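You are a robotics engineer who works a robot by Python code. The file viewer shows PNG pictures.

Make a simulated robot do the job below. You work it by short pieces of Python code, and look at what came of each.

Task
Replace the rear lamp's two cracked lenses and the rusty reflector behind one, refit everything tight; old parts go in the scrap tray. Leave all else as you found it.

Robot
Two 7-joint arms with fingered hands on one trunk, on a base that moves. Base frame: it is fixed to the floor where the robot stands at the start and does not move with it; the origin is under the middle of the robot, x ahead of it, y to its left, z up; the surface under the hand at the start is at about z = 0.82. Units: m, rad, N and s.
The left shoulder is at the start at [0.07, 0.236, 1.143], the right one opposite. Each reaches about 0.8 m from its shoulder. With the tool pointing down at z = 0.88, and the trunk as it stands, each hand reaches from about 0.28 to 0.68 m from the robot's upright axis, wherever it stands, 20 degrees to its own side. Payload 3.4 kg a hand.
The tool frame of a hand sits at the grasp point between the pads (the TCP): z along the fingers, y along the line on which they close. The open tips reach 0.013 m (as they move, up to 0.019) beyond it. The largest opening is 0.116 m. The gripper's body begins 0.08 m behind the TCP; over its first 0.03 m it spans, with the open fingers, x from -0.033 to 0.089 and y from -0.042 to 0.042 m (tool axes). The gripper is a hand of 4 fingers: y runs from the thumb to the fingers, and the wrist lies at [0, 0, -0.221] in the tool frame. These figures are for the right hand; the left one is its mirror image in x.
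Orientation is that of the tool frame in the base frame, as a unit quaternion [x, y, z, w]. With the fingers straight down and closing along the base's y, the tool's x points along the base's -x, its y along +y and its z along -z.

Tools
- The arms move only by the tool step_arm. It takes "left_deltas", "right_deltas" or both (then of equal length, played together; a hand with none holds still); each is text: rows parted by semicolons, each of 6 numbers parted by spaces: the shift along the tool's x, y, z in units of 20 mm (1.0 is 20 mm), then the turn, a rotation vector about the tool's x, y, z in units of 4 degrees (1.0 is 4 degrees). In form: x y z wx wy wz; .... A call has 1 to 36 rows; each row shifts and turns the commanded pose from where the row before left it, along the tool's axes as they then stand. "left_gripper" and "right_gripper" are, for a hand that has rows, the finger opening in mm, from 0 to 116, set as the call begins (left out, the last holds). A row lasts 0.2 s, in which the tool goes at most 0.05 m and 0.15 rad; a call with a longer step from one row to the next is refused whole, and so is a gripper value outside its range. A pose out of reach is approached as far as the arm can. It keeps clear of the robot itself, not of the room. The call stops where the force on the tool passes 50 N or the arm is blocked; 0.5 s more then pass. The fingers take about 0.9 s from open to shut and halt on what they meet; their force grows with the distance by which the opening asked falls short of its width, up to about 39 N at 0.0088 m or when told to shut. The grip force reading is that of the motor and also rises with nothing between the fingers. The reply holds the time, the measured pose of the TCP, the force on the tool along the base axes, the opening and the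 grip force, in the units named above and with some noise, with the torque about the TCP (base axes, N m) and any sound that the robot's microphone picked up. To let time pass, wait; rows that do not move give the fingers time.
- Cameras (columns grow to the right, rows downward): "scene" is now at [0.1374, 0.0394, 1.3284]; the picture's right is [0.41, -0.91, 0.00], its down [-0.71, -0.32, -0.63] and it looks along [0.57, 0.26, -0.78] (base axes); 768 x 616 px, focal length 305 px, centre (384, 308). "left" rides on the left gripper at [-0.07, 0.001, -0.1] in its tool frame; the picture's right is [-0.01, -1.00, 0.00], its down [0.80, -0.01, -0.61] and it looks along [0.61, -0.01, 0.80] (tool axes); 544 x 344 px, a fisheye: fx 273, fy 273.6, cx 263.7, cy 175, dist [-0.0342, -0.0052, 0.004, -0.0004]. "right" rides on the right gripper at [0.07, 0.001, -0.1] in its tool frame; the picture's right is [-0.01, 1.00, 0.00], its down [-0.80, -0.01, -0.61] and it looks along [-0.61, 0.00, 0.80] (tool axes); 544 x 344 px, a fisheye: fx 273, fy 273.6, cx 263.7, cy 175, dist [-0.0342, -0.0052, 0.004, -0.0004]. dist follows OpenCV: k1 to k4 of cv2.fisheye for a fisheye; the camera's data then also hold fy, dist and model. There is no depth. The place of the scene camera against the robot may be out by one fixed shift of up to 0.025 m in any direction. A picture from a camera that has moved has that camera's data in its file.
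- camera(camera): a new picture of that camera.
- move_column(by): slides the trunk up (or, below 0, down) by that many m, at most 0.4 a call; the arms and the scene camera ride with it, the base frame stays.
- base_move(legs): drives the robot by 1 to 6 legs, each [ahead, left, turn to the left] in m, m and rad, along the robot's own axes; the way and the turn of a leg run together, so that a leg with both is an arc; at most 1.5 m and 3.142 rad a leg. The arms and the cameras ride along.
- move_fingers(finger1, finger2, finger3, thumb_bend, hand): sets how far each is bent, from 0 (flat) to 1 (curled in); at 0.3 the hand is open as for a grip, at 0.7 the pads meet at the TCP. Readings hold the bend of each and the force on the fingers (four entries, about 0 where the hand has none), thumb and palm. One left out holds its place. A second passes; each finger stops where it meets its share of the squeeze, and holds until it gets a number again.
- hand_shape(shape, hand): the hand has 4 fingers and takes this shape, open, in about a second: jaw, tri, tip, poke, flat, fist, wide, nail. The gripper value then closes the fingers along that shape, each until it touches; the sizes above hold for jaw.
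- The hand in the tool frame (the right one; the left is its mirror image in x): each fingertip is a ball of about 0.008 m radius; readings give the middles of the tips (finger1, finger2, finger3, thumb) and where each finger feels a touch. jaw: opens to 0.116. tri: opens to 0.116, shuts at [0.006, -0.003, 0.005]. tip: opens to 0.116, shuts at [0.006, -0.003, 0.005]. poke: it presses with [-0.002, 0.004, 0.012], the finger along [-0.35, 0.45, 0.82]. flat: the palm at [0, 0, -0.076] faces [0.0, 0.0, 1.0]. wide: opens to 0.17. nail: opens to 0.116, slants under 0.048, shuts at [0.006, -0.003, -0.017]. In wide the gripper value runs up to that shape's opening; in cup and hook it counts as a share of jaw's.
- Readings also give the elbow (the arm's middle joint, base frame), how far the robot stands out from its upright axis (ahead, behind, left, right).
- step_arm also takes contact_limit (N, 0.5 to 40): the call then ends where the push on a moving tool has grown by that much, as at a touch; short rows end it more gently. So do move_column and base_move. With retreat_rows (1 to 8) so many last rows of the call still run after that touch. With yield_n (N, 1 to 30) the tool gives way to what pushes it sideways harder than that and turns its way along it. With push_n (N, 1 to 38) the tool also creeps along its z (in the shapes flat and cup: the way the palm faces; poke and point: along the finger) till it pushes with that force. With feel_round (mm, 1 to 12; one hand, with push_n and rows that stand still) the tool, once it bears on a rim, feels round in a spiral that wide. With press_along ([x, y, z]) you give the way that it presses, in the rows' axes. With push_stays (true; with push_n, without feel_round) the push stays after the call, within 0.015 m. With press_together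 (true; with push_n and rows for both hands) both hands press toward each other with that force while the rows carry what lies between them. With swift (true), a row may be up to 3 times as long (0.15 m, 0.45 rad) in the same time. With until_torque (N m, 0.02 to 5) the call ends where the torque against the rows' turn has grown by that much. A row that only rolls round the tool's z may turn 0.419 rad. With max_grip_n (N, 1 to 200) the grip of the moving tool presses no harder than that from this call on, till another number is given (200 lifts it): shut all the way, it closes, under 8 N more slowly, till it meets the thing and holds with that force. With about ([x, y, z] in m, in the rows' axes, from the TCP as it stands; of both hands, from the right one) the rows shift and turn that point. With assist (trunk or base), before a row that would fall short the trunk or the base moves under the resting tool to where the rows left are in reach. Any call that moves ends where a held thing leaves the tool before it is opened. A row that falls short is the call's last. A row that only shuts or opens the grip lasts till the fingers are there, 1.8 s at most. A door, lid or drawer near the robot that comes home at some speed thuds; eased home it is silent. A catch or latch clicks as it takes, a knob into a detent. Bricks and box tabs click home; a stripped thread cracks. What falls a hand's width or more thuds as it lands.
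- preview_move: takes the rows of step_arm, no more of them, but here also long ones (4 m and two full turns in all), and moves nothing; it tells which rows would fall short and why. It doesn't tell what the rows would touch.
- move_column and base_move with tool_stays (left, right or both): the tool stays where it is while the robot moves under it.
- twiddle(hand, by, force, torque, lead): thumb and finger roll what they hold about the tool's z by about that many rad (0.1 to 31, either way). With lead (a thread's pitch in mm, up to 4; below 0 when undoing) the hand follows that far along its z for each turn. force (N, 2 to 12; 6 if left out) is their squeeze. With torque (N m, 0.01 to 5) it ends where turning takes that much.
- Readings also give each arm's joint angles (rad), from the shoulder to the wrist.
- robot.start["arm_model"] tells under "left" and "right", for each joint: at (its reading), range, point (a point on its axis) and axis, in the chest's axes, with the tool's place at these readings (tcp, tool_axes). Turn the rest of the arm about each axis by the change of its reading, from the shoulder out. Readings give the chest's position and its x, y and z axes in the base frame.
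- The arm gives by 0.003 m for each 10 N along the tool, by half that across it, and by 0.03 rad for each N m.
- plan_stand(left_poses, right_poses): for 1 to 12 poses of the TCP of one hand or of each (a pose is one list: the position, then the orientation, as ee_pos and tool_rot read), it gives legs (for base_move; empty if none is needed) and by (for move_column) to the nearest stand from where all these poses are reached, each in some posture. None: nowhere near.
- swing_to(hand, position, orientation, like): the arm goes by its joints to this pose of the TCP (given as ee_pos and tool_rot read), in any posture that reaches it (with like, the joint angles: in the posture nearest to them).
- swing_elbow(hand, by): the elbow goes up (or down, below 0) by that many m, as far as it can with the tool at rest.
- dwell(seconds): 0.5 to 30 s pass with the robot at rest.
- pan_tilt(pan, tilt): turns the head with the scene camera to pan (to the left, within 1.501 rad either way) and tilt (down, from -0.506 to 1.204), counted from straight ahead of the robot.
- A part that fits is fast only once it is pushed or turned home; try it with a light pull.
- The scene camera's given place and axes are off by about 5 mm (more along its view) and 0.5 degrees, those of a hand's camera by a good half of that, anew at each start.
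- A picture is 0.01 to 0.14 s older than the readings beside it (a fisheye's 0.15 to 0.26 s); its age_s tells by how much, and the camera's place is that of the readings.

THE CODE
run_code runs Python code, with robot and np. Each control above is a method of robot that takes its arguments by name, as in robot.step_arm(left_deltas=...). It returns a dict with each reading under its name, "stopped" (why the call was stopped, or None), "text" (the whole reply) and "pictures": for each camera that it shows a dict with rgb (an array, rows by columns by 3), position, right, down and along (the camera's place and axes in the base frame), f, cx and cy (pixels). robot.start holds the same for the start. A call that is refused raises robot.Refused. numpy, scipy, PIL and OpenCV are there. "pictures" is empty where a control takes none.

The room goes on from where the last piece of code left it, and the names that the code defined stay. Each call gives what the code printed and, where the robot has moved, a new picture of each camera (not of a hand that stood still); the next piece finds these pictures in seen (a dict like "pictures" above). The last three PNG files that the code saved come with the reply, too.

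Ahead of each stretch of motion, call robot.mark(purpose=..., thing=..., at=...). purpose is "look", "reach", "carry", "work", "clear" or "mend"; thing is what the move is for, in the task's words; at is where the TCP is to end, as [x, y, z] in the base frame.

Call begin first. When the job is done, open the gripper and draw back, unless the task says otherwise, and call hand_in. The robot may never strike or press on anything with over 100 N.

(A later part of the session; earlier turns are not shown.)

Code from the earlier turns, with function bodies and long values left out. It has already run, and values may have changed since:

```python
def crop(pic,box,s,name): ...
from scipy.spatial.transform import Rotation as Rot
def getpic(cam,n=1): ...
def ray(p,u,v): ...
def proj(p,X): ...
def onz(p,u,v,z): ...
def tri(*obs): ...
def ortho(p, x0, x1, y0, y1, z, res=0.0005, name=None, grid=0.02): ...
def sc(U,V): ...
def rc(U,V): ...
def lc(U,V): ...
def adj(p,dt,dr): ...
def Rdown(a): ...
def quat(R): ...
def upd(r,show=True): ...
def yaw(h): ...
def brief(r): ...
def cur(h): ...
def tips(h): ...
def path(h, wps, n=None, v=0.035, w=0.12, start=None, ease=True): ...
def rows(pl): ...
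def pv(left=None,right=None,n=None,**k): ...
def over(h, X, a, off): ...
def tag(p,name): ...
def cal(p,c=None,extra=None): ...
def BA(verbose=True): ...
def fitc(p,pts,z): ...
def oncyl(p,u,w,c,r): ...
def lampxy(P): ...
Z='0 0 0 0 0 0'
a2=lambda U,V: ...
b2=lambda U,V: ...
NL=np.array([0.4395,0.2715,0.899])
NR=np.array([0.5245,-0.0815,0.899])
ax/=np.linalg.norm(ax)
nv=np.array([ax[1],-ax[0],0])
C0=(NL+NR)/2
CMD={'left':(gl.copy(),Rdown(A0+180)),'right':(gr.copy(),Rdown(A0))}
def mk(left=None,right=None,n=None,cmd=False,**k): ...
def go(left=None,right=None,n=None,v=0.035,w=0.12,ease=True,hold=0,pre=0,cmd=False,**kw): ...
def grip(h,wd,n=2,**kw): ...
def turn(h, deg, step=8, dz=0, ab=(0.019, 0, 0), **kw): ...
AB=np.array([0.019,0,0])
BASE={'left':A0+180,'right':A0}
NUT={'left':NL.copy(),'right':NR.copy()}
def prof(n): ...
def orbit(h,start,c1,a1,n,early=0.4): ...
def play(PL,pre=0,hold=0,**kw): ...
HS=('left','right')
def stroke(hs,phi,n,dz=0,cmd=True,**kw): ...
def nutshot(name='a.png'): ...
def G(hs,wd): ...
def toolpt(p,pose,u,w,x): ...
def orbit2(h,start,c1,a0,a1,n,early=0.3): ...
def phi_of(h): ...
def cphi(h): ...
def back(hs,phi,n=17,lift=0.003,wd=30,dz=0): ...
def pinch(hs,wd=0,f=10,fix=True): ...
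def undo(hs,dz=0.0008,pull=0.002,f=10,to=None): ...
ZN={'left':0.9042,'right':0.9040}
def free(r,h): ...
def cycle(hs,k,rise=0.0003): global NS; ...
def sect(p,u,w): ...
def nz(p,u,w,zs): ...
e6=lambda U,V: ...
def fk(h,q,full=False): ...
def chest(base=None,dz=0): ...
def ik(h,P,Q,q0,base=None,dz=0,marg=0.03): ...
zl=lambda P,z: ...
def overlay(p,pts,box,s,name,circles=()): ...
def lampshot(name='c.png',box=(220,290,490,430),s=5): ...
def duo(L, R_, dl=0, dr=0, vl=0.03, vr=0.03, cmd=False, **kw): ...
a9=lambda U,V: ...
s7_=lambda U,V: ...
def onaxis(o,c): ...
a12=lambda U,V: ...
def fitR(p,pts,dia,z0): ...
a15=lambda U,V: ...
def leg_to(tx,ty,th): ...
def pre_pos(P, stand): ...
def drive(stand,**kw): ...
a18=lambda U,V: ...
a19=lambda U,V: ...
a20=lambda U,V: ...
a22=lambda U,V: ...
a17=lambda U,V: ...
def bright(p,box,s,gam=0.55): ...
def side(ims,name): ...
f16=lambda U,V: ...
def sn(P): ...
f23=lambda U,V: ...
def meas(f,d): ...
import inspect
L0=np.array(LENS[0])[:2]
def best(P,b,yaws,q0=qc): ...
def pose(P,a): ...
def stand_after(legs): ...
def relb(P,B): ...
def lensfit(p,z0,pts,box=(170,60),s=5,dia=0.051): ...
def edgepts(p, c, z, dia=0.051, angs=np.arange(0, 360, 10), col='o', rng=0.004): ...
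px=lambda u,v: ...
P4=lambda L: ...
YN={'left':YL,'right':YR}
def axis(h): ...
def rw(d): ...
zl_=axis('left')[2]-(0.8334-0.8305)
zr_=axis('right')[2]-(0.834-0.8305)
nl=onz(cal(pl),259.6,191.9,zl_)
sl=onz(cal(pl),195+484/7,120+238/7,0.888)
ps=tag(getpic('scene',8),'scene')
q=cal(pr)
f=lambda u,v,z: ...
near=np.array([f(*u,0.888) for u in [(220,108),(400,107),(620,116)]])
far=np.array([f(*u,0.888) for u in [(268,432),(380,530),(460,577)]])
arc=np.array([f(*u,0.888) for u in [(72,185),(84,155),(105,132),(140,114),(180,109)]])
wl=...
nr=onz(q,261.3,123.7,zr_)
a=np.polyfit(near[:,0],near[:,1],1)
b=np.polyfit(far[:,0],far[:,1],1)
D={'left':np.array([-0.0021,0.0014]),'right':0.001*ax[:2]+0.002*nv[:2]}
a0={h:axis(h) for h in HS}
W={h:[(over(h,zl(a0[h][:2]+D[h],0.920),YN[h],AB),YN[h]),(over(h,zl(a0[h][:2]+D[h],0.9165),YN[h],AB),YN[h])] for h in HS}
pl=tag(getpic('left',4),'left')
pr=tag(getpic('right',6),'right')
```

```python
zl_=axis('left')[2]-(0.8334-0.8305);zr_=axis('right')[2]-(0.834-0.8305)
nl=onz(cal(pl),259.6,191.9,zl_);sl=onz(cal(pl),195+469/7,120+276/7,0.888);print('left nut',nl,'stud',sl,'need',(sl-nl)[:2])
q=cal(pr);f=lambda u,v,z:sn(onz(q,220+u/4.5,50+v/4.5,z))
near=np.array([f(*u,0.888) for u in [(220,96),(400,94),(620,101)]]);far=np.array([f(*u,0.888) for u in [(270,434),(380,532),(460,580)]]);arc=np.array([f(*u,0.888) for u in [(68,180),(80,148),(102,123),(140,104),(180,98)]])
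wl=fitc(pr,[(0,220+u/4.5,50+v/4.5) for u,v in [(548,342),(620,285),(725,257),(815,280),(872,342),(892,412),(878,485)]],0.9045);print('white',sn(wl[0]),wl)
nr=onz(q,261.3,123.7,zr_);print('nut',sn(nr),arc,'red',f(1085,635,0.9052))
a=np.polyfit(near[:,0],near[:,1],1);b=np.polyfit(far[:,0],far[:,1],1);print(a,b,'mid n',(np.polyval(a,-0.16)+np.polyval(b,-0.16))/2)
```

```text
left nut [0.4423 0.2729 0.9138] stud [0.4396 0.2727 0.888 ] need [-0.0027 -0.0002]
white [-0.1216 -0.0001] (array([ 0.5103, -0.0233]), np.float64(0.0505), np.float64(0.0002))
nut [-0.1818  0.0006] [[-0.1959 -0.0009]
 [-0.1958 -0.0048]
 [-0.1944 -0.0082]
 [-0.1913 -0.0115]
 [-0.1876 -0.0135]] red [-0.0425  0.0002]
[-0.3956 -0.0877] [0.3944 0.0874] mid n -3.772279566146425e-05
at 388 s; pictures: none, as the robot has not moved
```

```python
D={'left':np.array([-0.002,0.0]),'right':-0.0003*nv[:2]}
a0={h:axis(h) for h in HS}
W={h:[(over(h,zl(a0[h][:2]+D[h],0.9155),YN[h],AB),YN[h]),(over(h,zl(a0[h][:2]+D[h],0.9065),YN[h],AB),YN[h])] for h in HS}
r=go(left=W['left'],right=W['right'],n=9,ease=False,contact_limit=3)
print({h:(axis(h),axis(h)[:2]-a0[h][:2]-D[h]) for h in HS})
pl,pr=nutshot('a.png')
```

```text
t 389.9 stopped: stopped in row 7 (left hand): the force on the tool changed by as much as was asked; the commanded pose now lies on the row's line, as far along as the tool got
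  > left joints allow a turn about the tool's z of: [5.585, -0.349]
  > right joints allow a turn about the tool's z of: [3.84, -2.269]
  > stops so far: 1, the hardest at 71 N
  > stopped in row 7 (left hand): the force on the tool changed by as much as was asked; the commanded pose now lies on the row's line, as far along as the tool got
  left [0.4193 0.2635 0.9133] yaw -61.6 z [ 0.001  0.002 -1.   ] F [0.2, -0.2, 2.3] M [0.0, -0.04, -0.05] w 0.0055 g 9.3 ff [0.1, 9.0, 8.0, 0.1, 0.0, 0.0]
  right [ 0.5421 -0.0717  0.9123] yaw 123.4 z [-0.003 -0.003 -1.   ] F [-0.1, -0.1, -0.7] M [0.01, -0.03, 0.0] w 0.012 g 8.5 ff [9.3, 0.0, 0.0, 0.0, 9.1, 0.0]
{'left': (array([0.436 , 0.2725, 0.9133]), array([-0.0016,  0.0014])), 'right': (array([ 0.5262, -0.0821,  0.9124]), array([ 0.0006, -0.001 ]))}
at 390 s; pictures: scene, right, left, a.png
```

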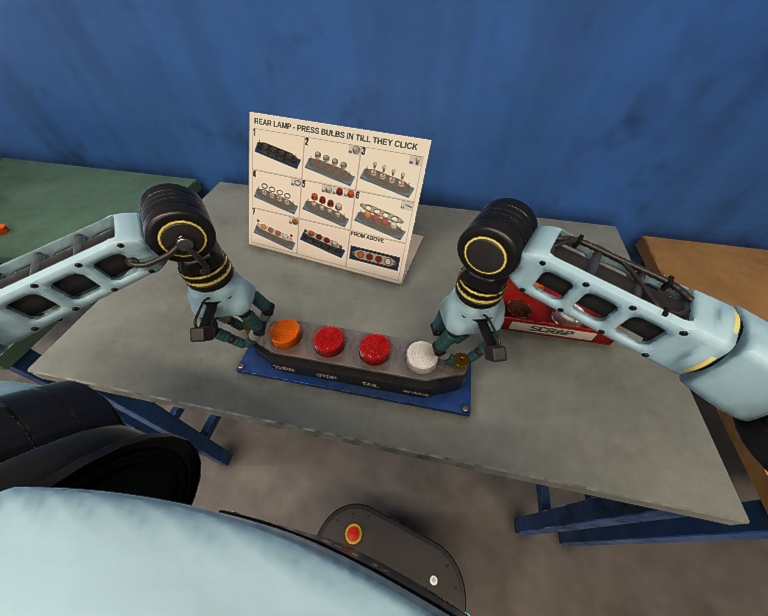

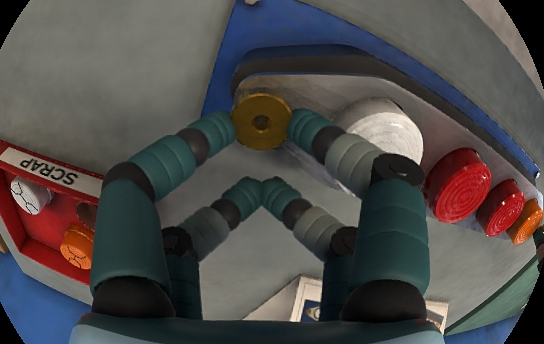

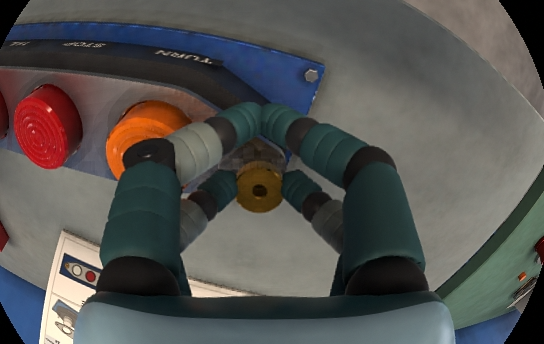

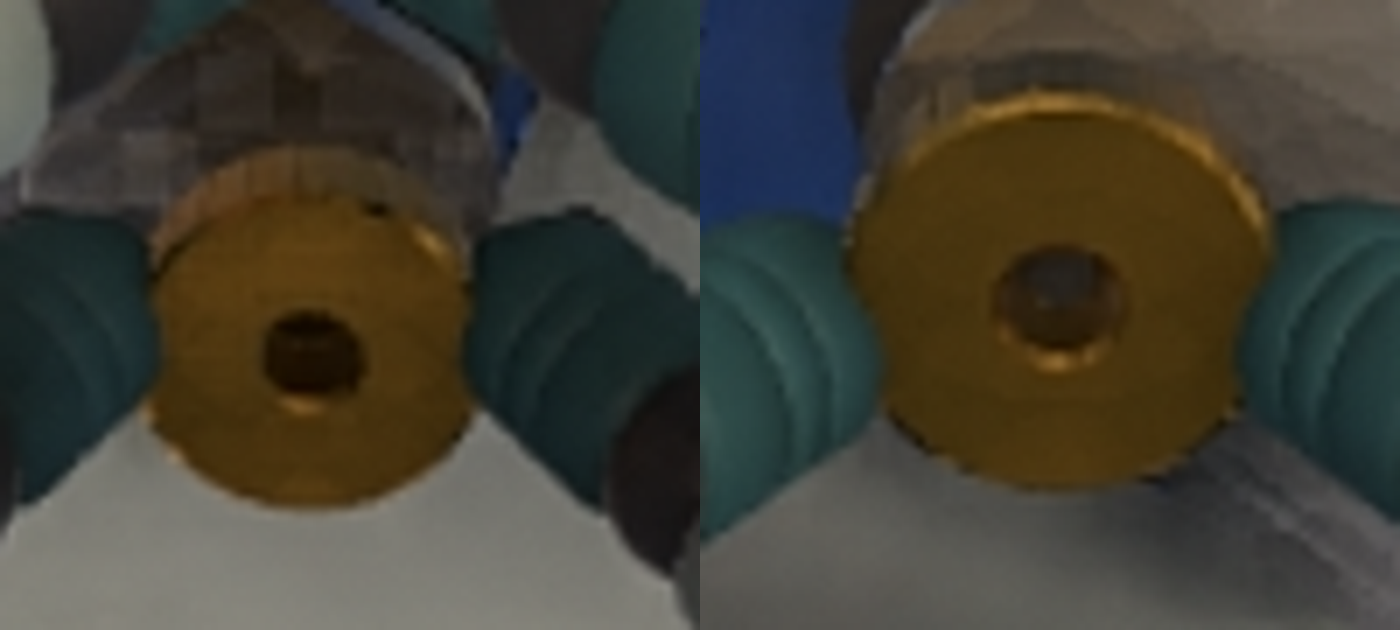

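```python
pl=tag(getpic('left',8),'left')
im=pl['rgb'].astype(float);im=np.clip(255*(im/255)**0.7,0,255).astype(np.uint8);pb=dict(pl);pb['rgb']=im
t=np.linspace(-np.pi/2,np.pi/2,15)
arcp=[zl(NL[:2]+0.0138*(np.cos(a)*ax[:2]+np.sin(a)*nv[:2]),0.888) for a in t]
edge=[zl(C0[:2]+s*ax[:2]+sg*(0.0875-0.395*s)*nv[:2],0.888) for s in (0.13,0.14,0.15,0.16,0.17,0.18) for sg in(1,-1)]
overlay(pb,arcp+edge+[zl(NL,0.901),zl(NL,0.888)],(90,60,330,230),5.5,'a.png',[(zl(L0,0.9045),0.0253)])
ps=tag(getpic('scene',8),'scene');crop(ps,(225,300,285,355),16,'b.png')
print(pl['position'],cur('left')[0]+cur('left')[1]@[-0.07,0.001,-0.1])
```

```text
[0.3582 0.2288 1.0127] [0.358  0.2291 1.0131]
at 390 s; pictures: a.png, b.png
```

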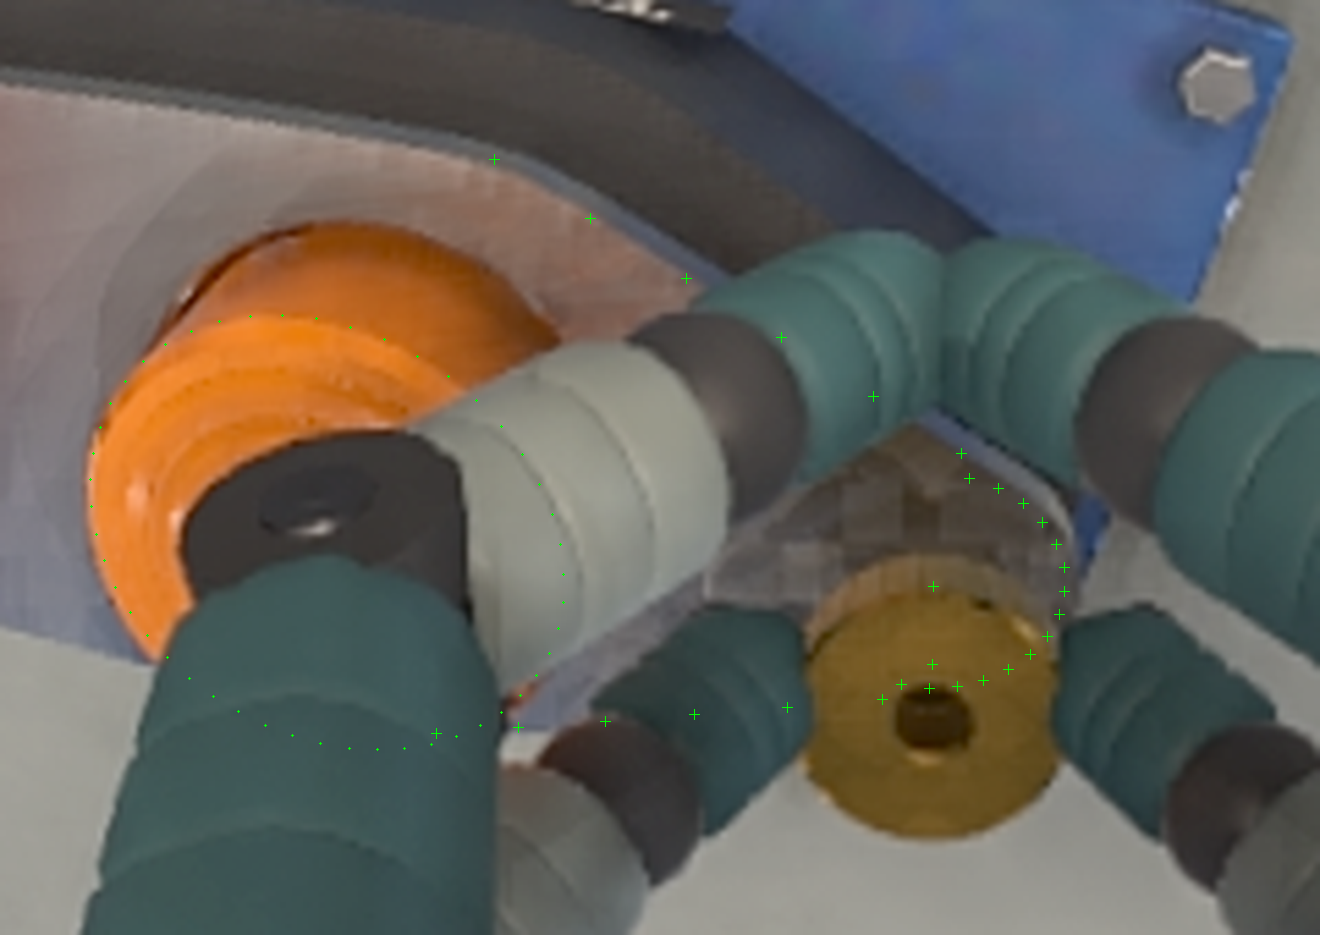

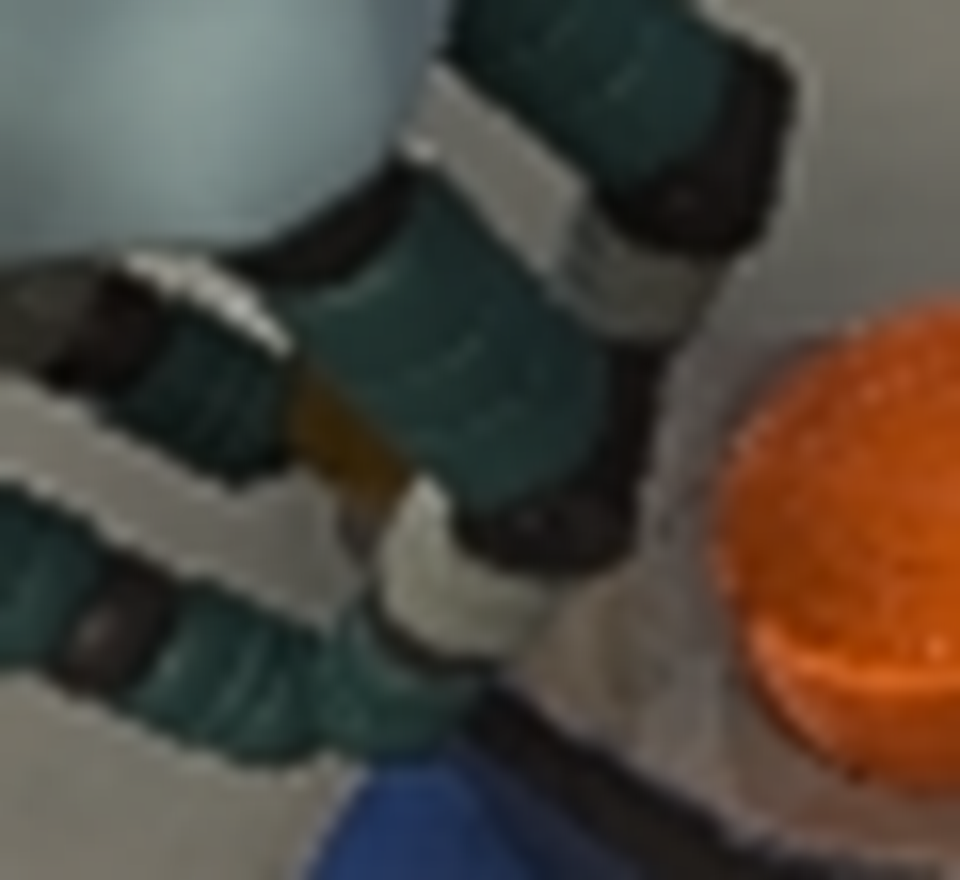

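```python
r=upd(robot.step_arm(left_deltas=';'.join([rw([0.0005,0,0])]*4+[Z]*2),right_deltas=';'.join([rw([0,0,0.001])]*6),contact_limit=3))
for h in HS: CMD[h]=cur(h);print(h,axis(h))
pl,pr=nutshot('a.png')
```

```text
t 391.8 stopped: stopped in row 6 (right hand): the force on the tool changed by as much as was asked; the commanded pose now lies on the row's line, as far along as the tool got
  > left joints allow a turn about the tool's z of: [5.585, -0.349]
  > right joints allow a turn about the tool's z of: [3.84, -2.269]
  > stops so far: 1, the hardest at 71 N
  > stopped in row 6 (right hand): the force on the tool changed by as much as was asked; the commanded pose now lies on the row's line, as far along as the tool got
  left [0.4208 0.2654 0.9113] yaw -61.6 z [ 0.  0. -1.] F [-0.5, -0.3, 0.0] M [0.05, 0.0, 0.02] w 0.0055 g 9.1 ff [0.0, 8.4, 8.2, 0.0, 0.0, 0.0]
  right [ 0.5418 -0.0689  0.9076] yaw 123.4 z [-0.003 -0.003 -1.   ] F [2.7, 1.2, -1.5] M [0.08, -0.06, 0.02] w 0.0117 g 8.6 ff [9.2, 0.1, 0.0, 0.0, 9.6, 0.1]
left [0.4375 0.2744 0.9113]
right [ 0.5259 -0.0793  0.9077]
at 392 s; pictures: scene, right, a.png
```

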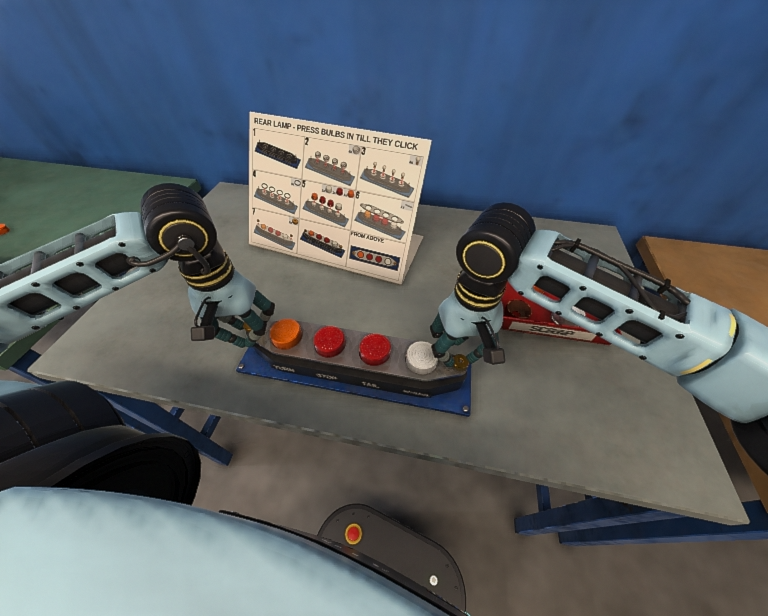

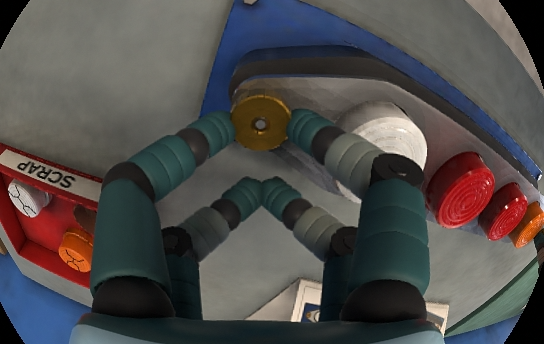

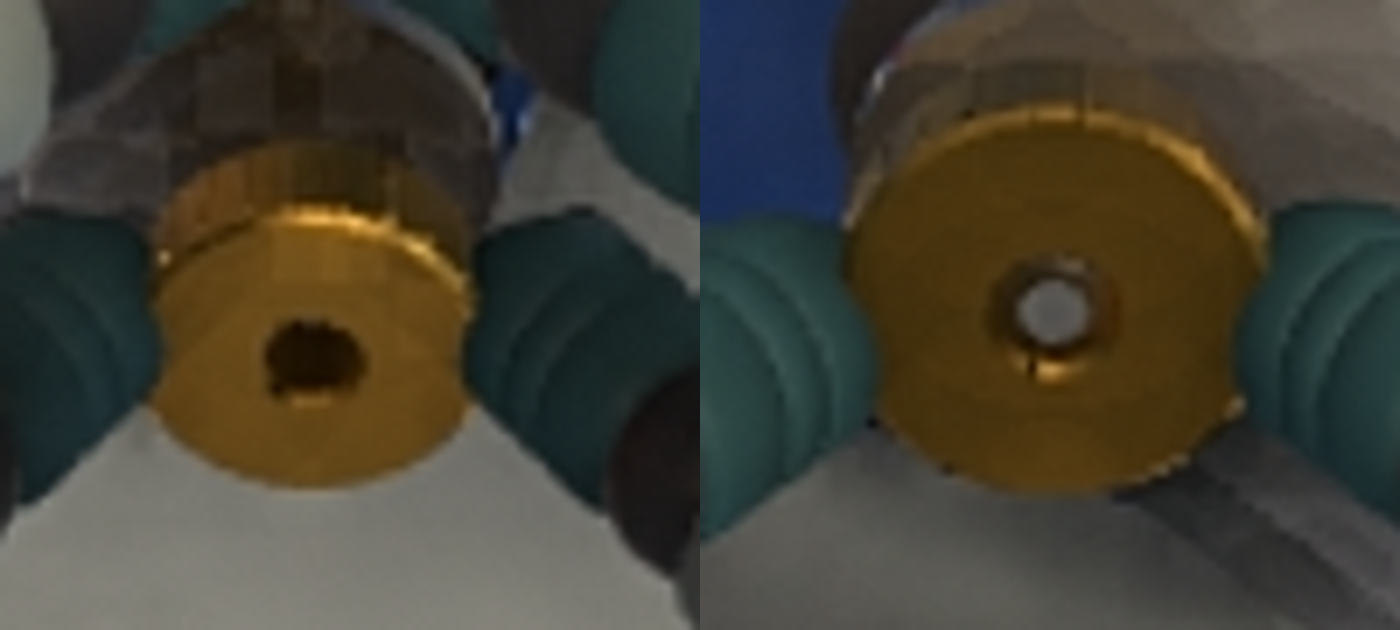

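```python
r=upd(robot.step_arm(left_deltas=';'.join([rw([0,0,0.001])]*6),contact_limit=3))
r=upd(robot.dwell(seconds=0.5),False) if False else r
for h in HS: CMD[h]=cur(h);print(h,axis(h))
pl,pr=nutshot('a.png')
```

```text
t 393.8 stopped: stopped in row 6 (left hand): the force on the tool changed by as much as was asked; the commanded pose now lies on the row's line, as far along as the tool got
  > left joints allow a turn about the tool's z of: [5.585, -0.349]
  > stops so far: 1, the hardest at 71 N
  > stopped in row 6 (left hand): the force on the tool changed by as much as was asked; the commanded pose now lies on the row's line, as far along as the tool got
  left [0.4205 0.2642 0.906 ] yaw -61.6 z [ 0.  0. -1.] F [1.9, -1.1, -0.7] M [-0.04, -0.01, 0.0] w 0.0055 g 8.8 ff [0.0, 8.9, 6.9, 0.0, 0.1, 0.0]
  right [ 0.5418 -0.069   0.9076] yaw 123.4 z [-0.004 -0.001 -1.   ] F [1.8, 2.0, -1.9] M [0.02, -0.01, -0.03] w 0.0116 g 9.5 ff [9.4, 0.0, 0.0, 0.1, 9.5, 0.0]
left [0.4372 0.2732 0.906 ]
right [ 0.5259 -0.0794  0.9077]
at 394 s; pictures: scene, left, a.png
```

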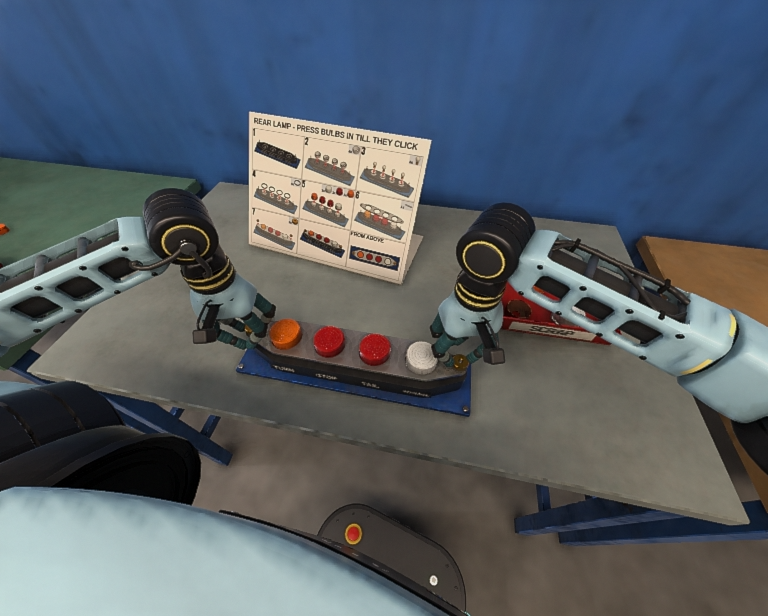

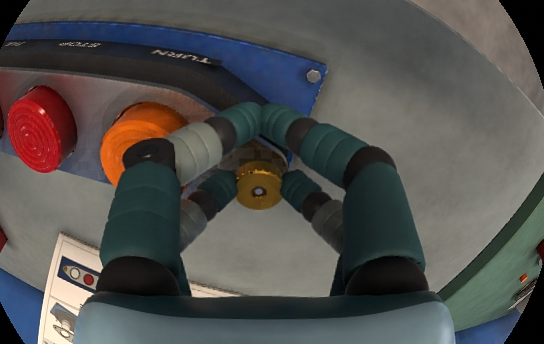

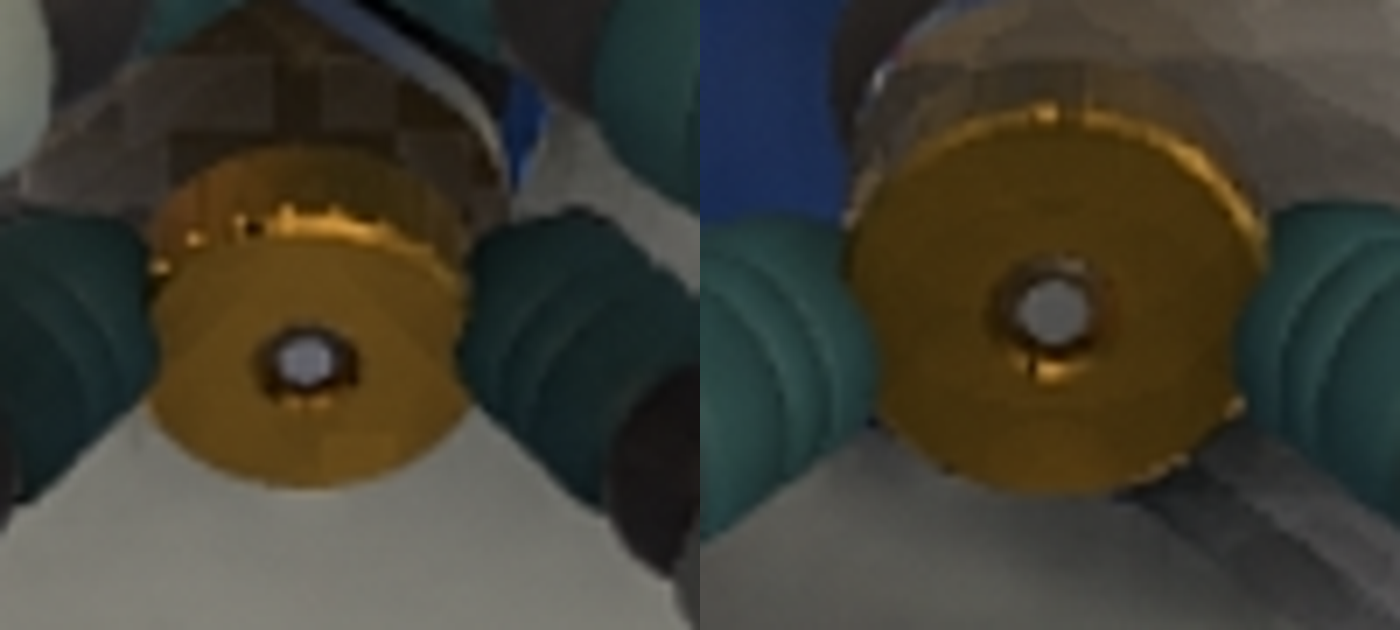

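```python
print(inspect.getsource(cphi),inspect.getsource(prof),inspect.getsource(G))
NUT['left']=np.array([0.4397,0.272,0.899]);NUT['right']=np.array([0.5247,-0.0807,0.899])
def spin(h,start,c,deg,dz,n,shift=(0,0,0)):
    p,R=start;c=zl(c,0);out=[]
    for u in prof(n):
        Q=Rot.from_euler('z',np.radians(deg*u)).as_matrix()
        out.append((c+Q@(p+np.array(shift)*min(1,u/0.1)-c)+[0,0,dz*u],Q@R))
    return out
n=27
PL={'left':spin('left',cur('left'),NUT['left'],-210,-0.0012,n,(0.0006,-0.0004,0)),'right':spin('right',cur('right'),NUT['right'],-206,-0.0016,n,(0.0007,0.0005,0))}
r=robot.preview_move(**{h+'_deltas':rows(x) for h,x in PL.items()});print(r['text'])
print([max(np.linalg.norm(Rot.from_matrix(a[1].T@b[1]).as_rotvec()) for a,b in zip(x[:-1],x[1:])) for x in PL.values()])
```

```text
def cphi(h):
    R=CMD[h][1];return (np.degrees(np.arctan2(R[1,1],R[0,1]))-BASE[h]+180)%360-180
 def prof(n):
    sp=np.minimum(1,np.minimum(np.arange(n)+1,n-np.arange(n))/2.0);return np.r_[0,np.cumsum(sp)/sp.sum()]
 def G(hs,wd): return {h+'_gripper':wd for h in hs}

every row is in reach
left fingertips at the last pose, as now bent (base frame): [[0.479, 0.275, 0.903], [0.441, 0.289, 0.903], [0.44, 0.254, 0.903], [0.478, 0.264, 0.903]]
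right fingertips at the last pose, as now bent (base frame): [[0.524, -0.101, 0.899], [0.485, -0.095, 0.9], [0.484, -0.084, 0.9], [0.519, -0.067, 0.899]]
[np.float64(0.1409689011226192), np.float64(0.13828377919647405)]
at 394 s; pictures: scene
```

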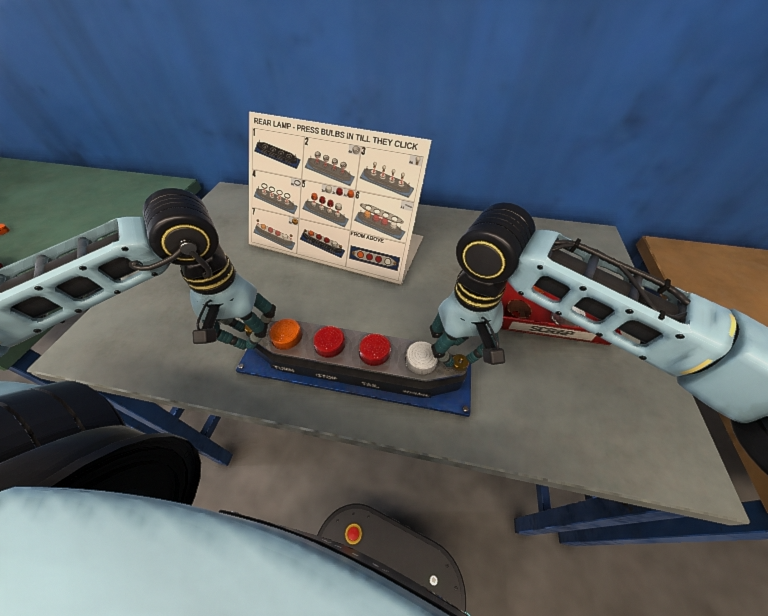

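```python
robot.mark(purpose='work',thing='thumb nuts',at=PL['right'][-1][0].tolist())
r=play(PL,hold=2,contact_limit=12)
for h in HS: print(h,r[h+'_joint angles'],r[h+'_moment'])
pl,pr=nutshot('a.png')
```

```text
t 400.2 l  axis [0.4415 0.2712 0.9069] phi -105 F [ 0.3 -0.3 -1.3] [-0.92, -0.57, -1.3] Mz 0.044 w 0.0054 [0.0, 7.7, 8.1, 0.1, 0.0]
t 400.2 r  axis [ 0.5219 -0.0833  0.9064] phi -96 F [1.6 2.1 0.8] [0.6, 2.18, 1.42] Mz 0.084 w 0.0124 [9.1, 0.1, 0.0, 0.1, 11.1]
  > stops so far: 1, the hardest at 71 N
left [-0.81, 1.452, 0.782, 2.257, -1.656, 1.595, -1.005] [0.02, 0.01, 0.05]
right [1.264, 0.297, -1.335, 1.845, 1.316, -1.778, 2.934] [0.03, -0.05, 0.12]
at 400 s; pictures: scene, right, left, a.png
```

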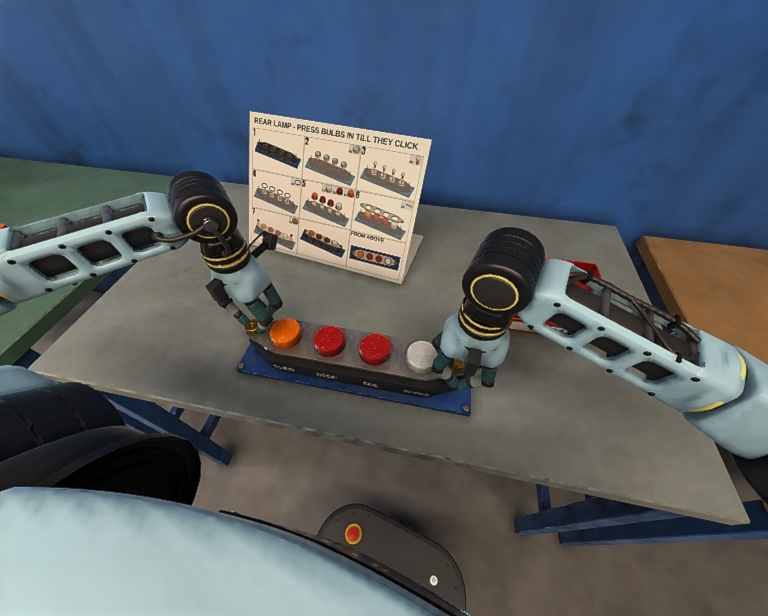

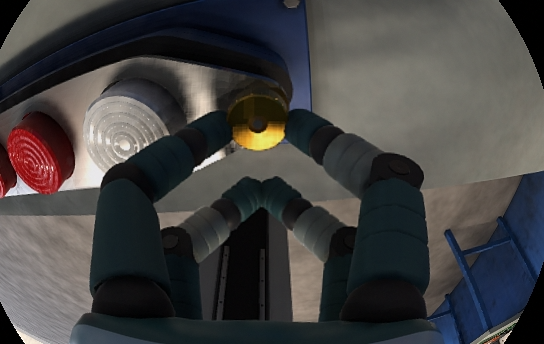

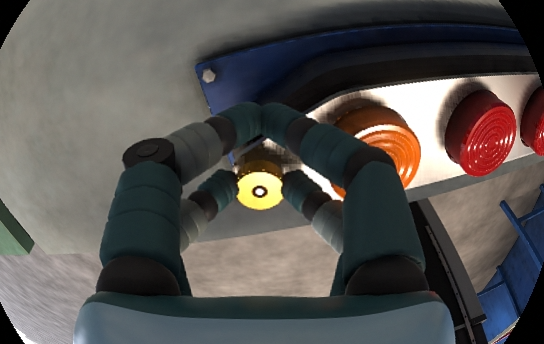

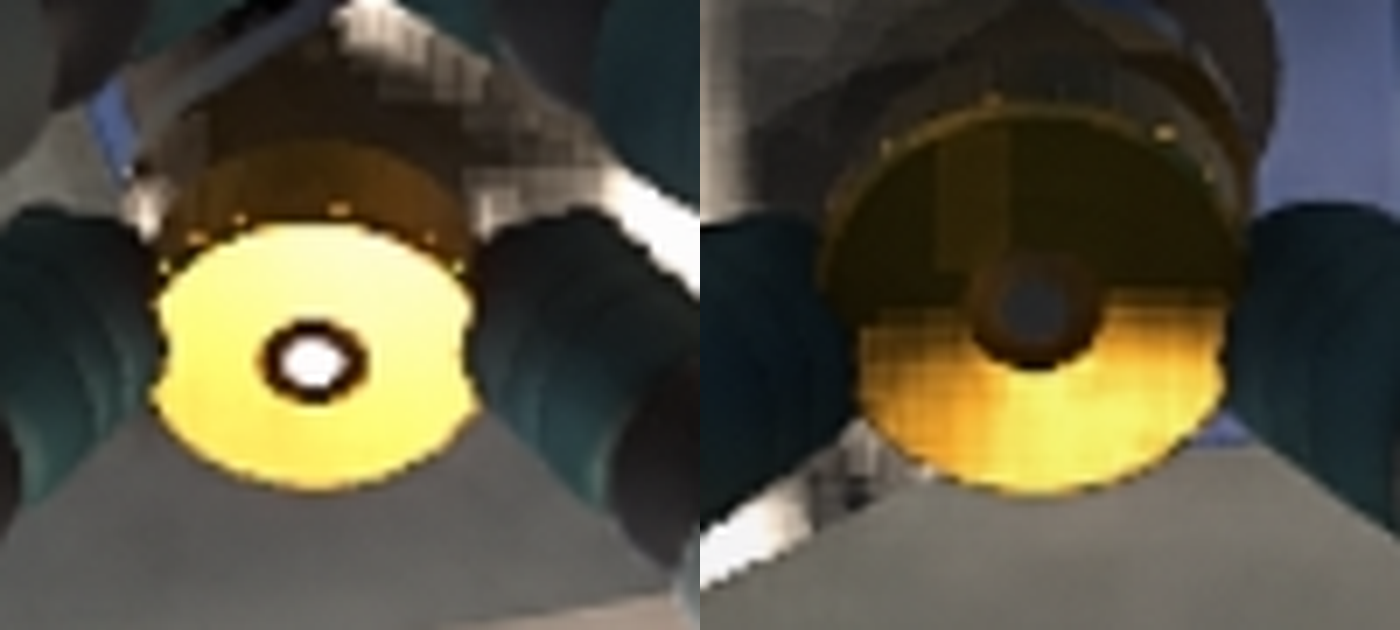

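```python
PHS={'left':(105,-105),'right':(110,-96)}
def back2(hs,phi=None,n=17,lift=0.003,wd=33):
    PL={}
    for h in hs:
        CMD[h]=CMD[h]
        o=orbit2(h,CMD[h],np.r_[NUT[h][:2],ZN[h]],BASE[h]+cphi(h),BASE[h]+(PHS[h][0] if phi is None else phi[h]),n)
        up=np.minimum(1,np.minimum(np.arange(n+1),n-np.arange(n+1))/1.5)*lift
        PL[h]=[(p+[0,0,u],R) for (p,R),u in zip(o,up)]
    r=play(PL,pre=1,swift=True,**G(hs,wd))
    for h in hs:
        if np.linalg.norm(r[h+'_contact_force'])<2.5: CMD[h]=cur(h)
    return r
def tight(hs,dz=-0.0006,f=10,to=None,dopinch=True,step=8.2,**kw):
    if dopinch: pinch(hs,0,f)
    to={h:PHS[h][1] for h in hs} if to is None else to
    n=int(np.ceil(max(abs(to[h]-cphi(h)) for h in hs)/step))+1;PL={}
    for h in hs:
        ZN[h]=max(0.9027,ZN[h]+dz)
        PL[h]=orbit2(h,CMD[h],np.r_[NUT[h][:2],ZN[h]],BASE[h]+cphi(h),BASE[h]+to[h],n)
    r=play(PL,hold=2,**kw);return r
ZN['left']=0.9050;ZN['right']=0.9050
NUT['right']=np.array([0.5247,-0.0810,0.899])
for h in HS:CMD[h]=cur(h)
TURNS={'left':210,'right':206}
r=back2(HS)
pl,pr=nutshot('b.png')
```

```text
t 405.1 l  axis [0.4397 0.2708 0.9055] phi 105 F [1.2 0.2 0. ]  Mz 0.008 w 0.0337 [0.0, 0.1, 0.0, 0.0, 0.1]
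t 405.1 r  axis [ 0.5243 -0.0809  0.9048] phi 110 F [-0.3  0.2 -0.4]  Mz 0.016 w 0.0327 [0.1, 0.0, 0.0, 0.0, 0.1]
  > stops so far: 1, the hardest at 71 N
at 405 s; pictures: scene, right, left, b.png
```

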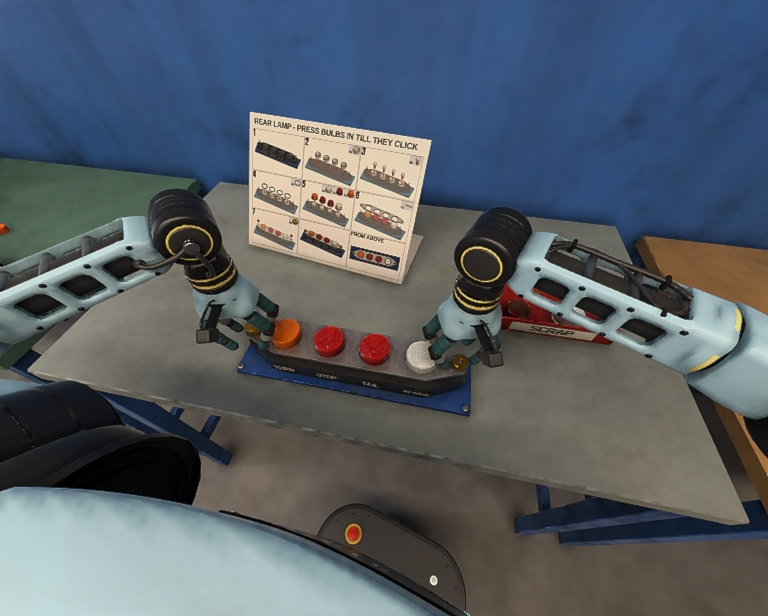

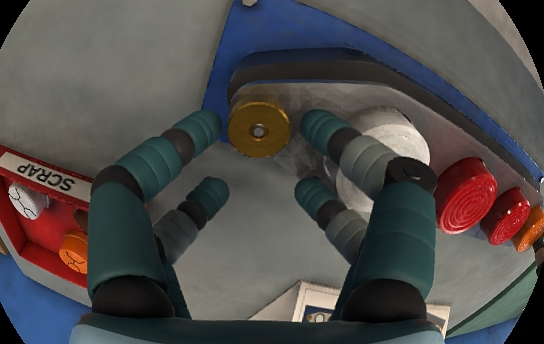

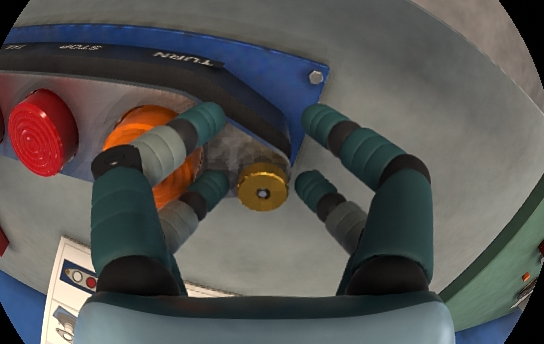

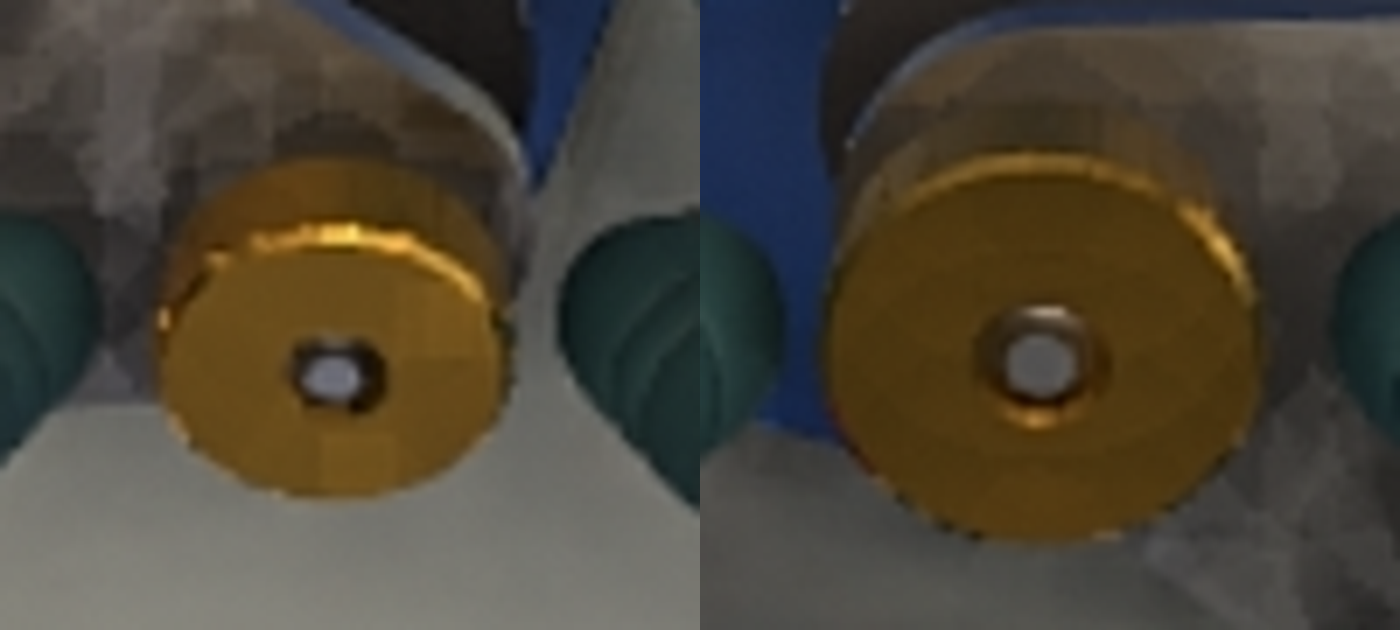

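```python
ZN['left']=0.9045;ZN['right']=0.9045
for k in range(2):
    r=tight(HS,contact_limit=12)
    for h in HS:TURNS[h]+=PHS[h][0]-PHS[h][1]
    if r['stopped'] or any(abs(r[h+'_moment'][2])>0.2 for h in HS): break
    r=back2(HS)
pl,pr=nutshot('b.png');print(TURNS,ZN)
```

```text
t 407.4 pinch [('l', [0.0, 8.7, 8.6, 0.1, 0.0], 0.0052, 10.2, 0.9037), ('r', [7.9, 0.0, 0.0, 0.0, 6.7], 0.0178, 9.1, 0.9044)]
t 413.8 l  axis [0.4398 0.2728 0.9026] phi -105 F [ 1.8 -0.2 -1.1] [1.58, -1.1, -1.35] Mz 0.057 w 0.0047 [0.0, 8.4, 9.6, 0.0, 0.1]
t 413.8 r  axis [ 0.5245 -0.0812  0.9022] phi -96 F [ 1.6 -1.6  0.1] [1.23, -2.11, 0.16] Mz 0.014 w 0.0163 [9.5, 0.1, 0.1, 0.1, 7.4]
  > stops so far: 1, the hardest at 71 N
t 418.6 l  axis [0.4396 0.273  0.904 ] phi 105 F [0.  0.4 0.5]  Mz 0.013 w 0.0332 [0.1, 0.1, 0.1, 0.0, 0.0]
t 418.6 r  axis [ 0.5256 -0.0818  0.9035] phi 110 F [ 0.8 -0.9  0.9]  Mz -0.023 w 0.0329 [0.1, 0.0, 0.0, 0.1, 0.0]
  > stops so far: 1, the hardest at 71 N
t 420.7 pinch [('l', [0.0, 7.9, 8.7, 0.0, 0.0], 0.0071, 10.4, 0.9041), ('r', [5.0, 0.0, 0.0, 0.0, 6.7], 0.0139, 9.5, 0.9035)]
t 427.0 l  axis [0.4396 0.2717 0.9044] phi -105 F [-2.1  0.6 -1.2] [-2.8, 1.02, -1.89] Mz 0.050 w 0.0071 [0.0, 8.1, 8.0, 0.0, 0.1]
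t 427.0 r  axis [ 0.5252 -0.0816  0.9031] phi -96 F [ 2.2 -3.   0. ] [2.72, -3.01, -0.23] Mz 0.022 w 0.0137 [10.3, 0.0, 0.0, 0.0, 6.8]
  > stops so far: 1, the hardest at 71 N
t 431.9 l  axis [0.4404 0.2715 0.9044] phi 105 F [-0.3  0.8  0.2]  Mz -0.036 w 0.0338 [0.1, 0.5, 0.0, 0.0, 0.1]
t 431.9 r  axis [ 0.5247 -0.0788  0.9036] phi 110 F [ 1.2 -0.1  0.9]  Mz -0.064 w 0.0322 [0.1, 0.9, 0.0, 0.0, 0.0]
  > stops so far: 1, the hardest at 71 N
{'left': 630, 'right': 618} {'left': 0.9032999999999999, 'right': 0.9032999999999999}
at 432 s; pictures: scene, b.png
```

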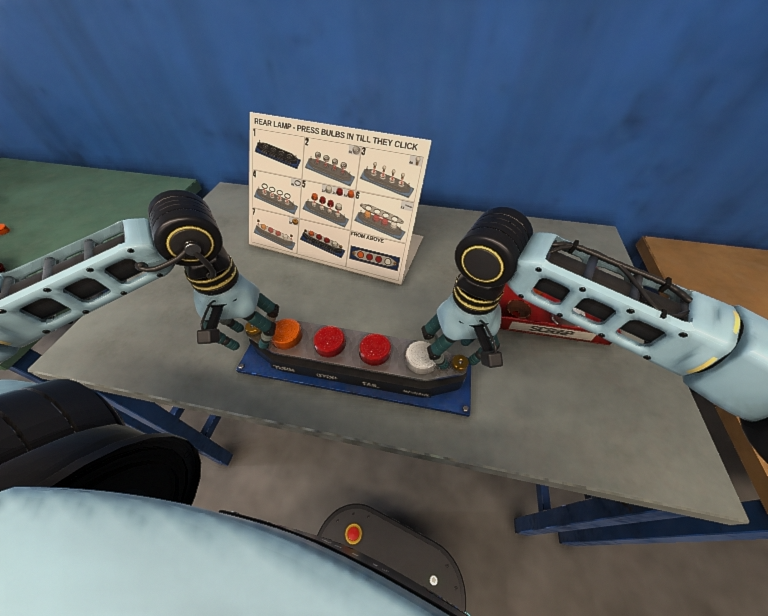

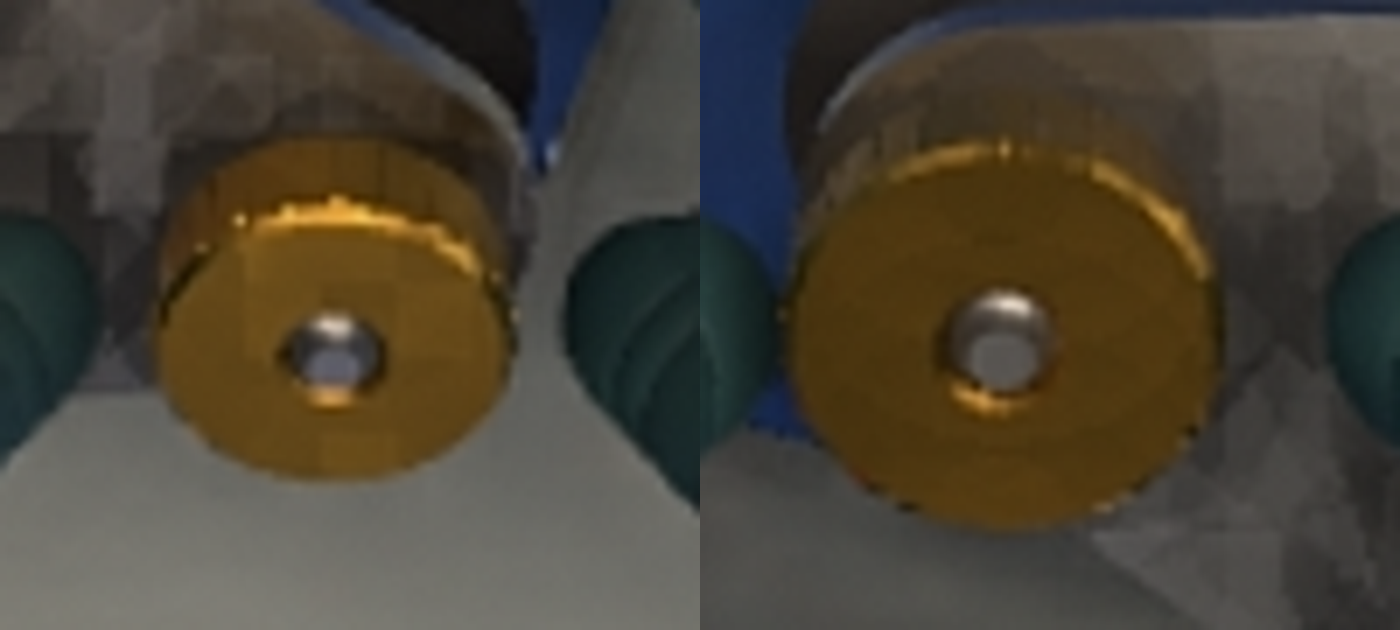

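```python
NUT['right']=np.array([0.5250,-0.0815,0.899])
PHS={'left':(100,-110),'right':(102,-96)}
def Mz(r,h):
    p,R=cur(h);return (np.array(r[h+'_moment'])-np.cross(R@AB,r[h+'_contact_force']))[2]
for k in range(2):
    ph0={h:cphi(h) for h in HS}
    r=tight(HS,until_torque=0.15)
    for h in HS:TURNS[h]+=ph0[h]-cphi(h)
    if r['stopped'] or any(abs(Mz(r,h))>0.12 for h in HS): break
    r=back2(HS,wd=31)
pl,pr=nutshot('b.png');print(TURNS,ZN)
```

```text
t 434.0 pinch [('l', [0.0, 1.2, 1.4, 0.0, 0.0], 0.0056, 1.2, 0.9026), ('r', [7.8, 0.0, 0.1, 0.0, 7.2], 0.0163, 9.8, 0.903)]
t 440.5 l  axis [0.4392 0.2717 0.9033] phi -110 F [ 2.1  1.2 -0.8] [1.72, 1.13, -0.77] Mz 0.017 w 0.0046 [0.1, 9.9, 8.7, 0.1, 0.0]
t 440.5 r  axis [ 0.5257 -0.0819  0.9024] phi -96 F [ 2.2 -1.8  0. ] [1.75, -0.76, -0.07] Mz 0.050 w 0.0162 [8.5, 0.0, 0.0, 0.1, 6.4]
  > stops so far: 1, the hardest at 71 N
t 445.4 l  axis [0.4395 0.2723 0.9034] phi 100 F [-0.1 -0.3 -1. ]  Mz 0.024 w 0.0317 [0.0, 0.2, 0.0, 0.0, 0.0]
t 445.4 r  axis [ 0.5245 -0.0832  0.9029] phi 102 F [-0.5  0.5 -0.2]  Mz 0.023 w 0.0309 [0.0, 0.0, 0.0, 0.0, 0.0]
  > stops so far: 1, the hardest at 71 N
t 447.4 pinch [('l', [0.0, 9.3, 9.2, 0.1, 0.0], 0.0051, 10.5, 0.9029), ('r', [7.9, 0.0, 0.0, 0.1, 9.7], 0.0154, 10.6, 0.9018)]
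t 453.8 l  axis [0.4395 0.2715 0.9021] phi -110 F [-2.5  3.  -1.1] [-2.38, 3.18, -1.88] Mz 0.041 w 0.0045 [0.1, 8.7, 6.5, 0.0, 0.0]
t 453.8 r  axis [ 0.5254 -0.0798  0.9031] phi -96 F [ 2.1 -3.2  0.7] [2.17, -3.28, -0.13] Mz 0.025 w 0.0119 [9.3, 0.0, 0.0, 0.0, 5.7]
  > stops so far: 1, the hardest at 71 N
t 458.7 l  axis [0.4403 0.2715 0.9023] phi 100 F [0.4 1.1 1. ]  Mz 0.004 w 0.03 [0.6, 0.5, 0.1, 0.0, 0.0]
t 458.7 r  axis [ 0.5253 -0.0805  0.903 ] phi 102 F [0.1 0.1 0.7]  Mz 0.021 w 0.0305 [0.0, 0.0, 0.0, 0.1, 0.0]
  > stops so far: 1, the hardest at 71 N
{'left': np.float64(1054.7031044065548), 'right': np.float64(1022.2925112216944)} {'left': 0.9027, 'right': 0.9027}
at 459 s; pictures: scene, right, left, b.png
```

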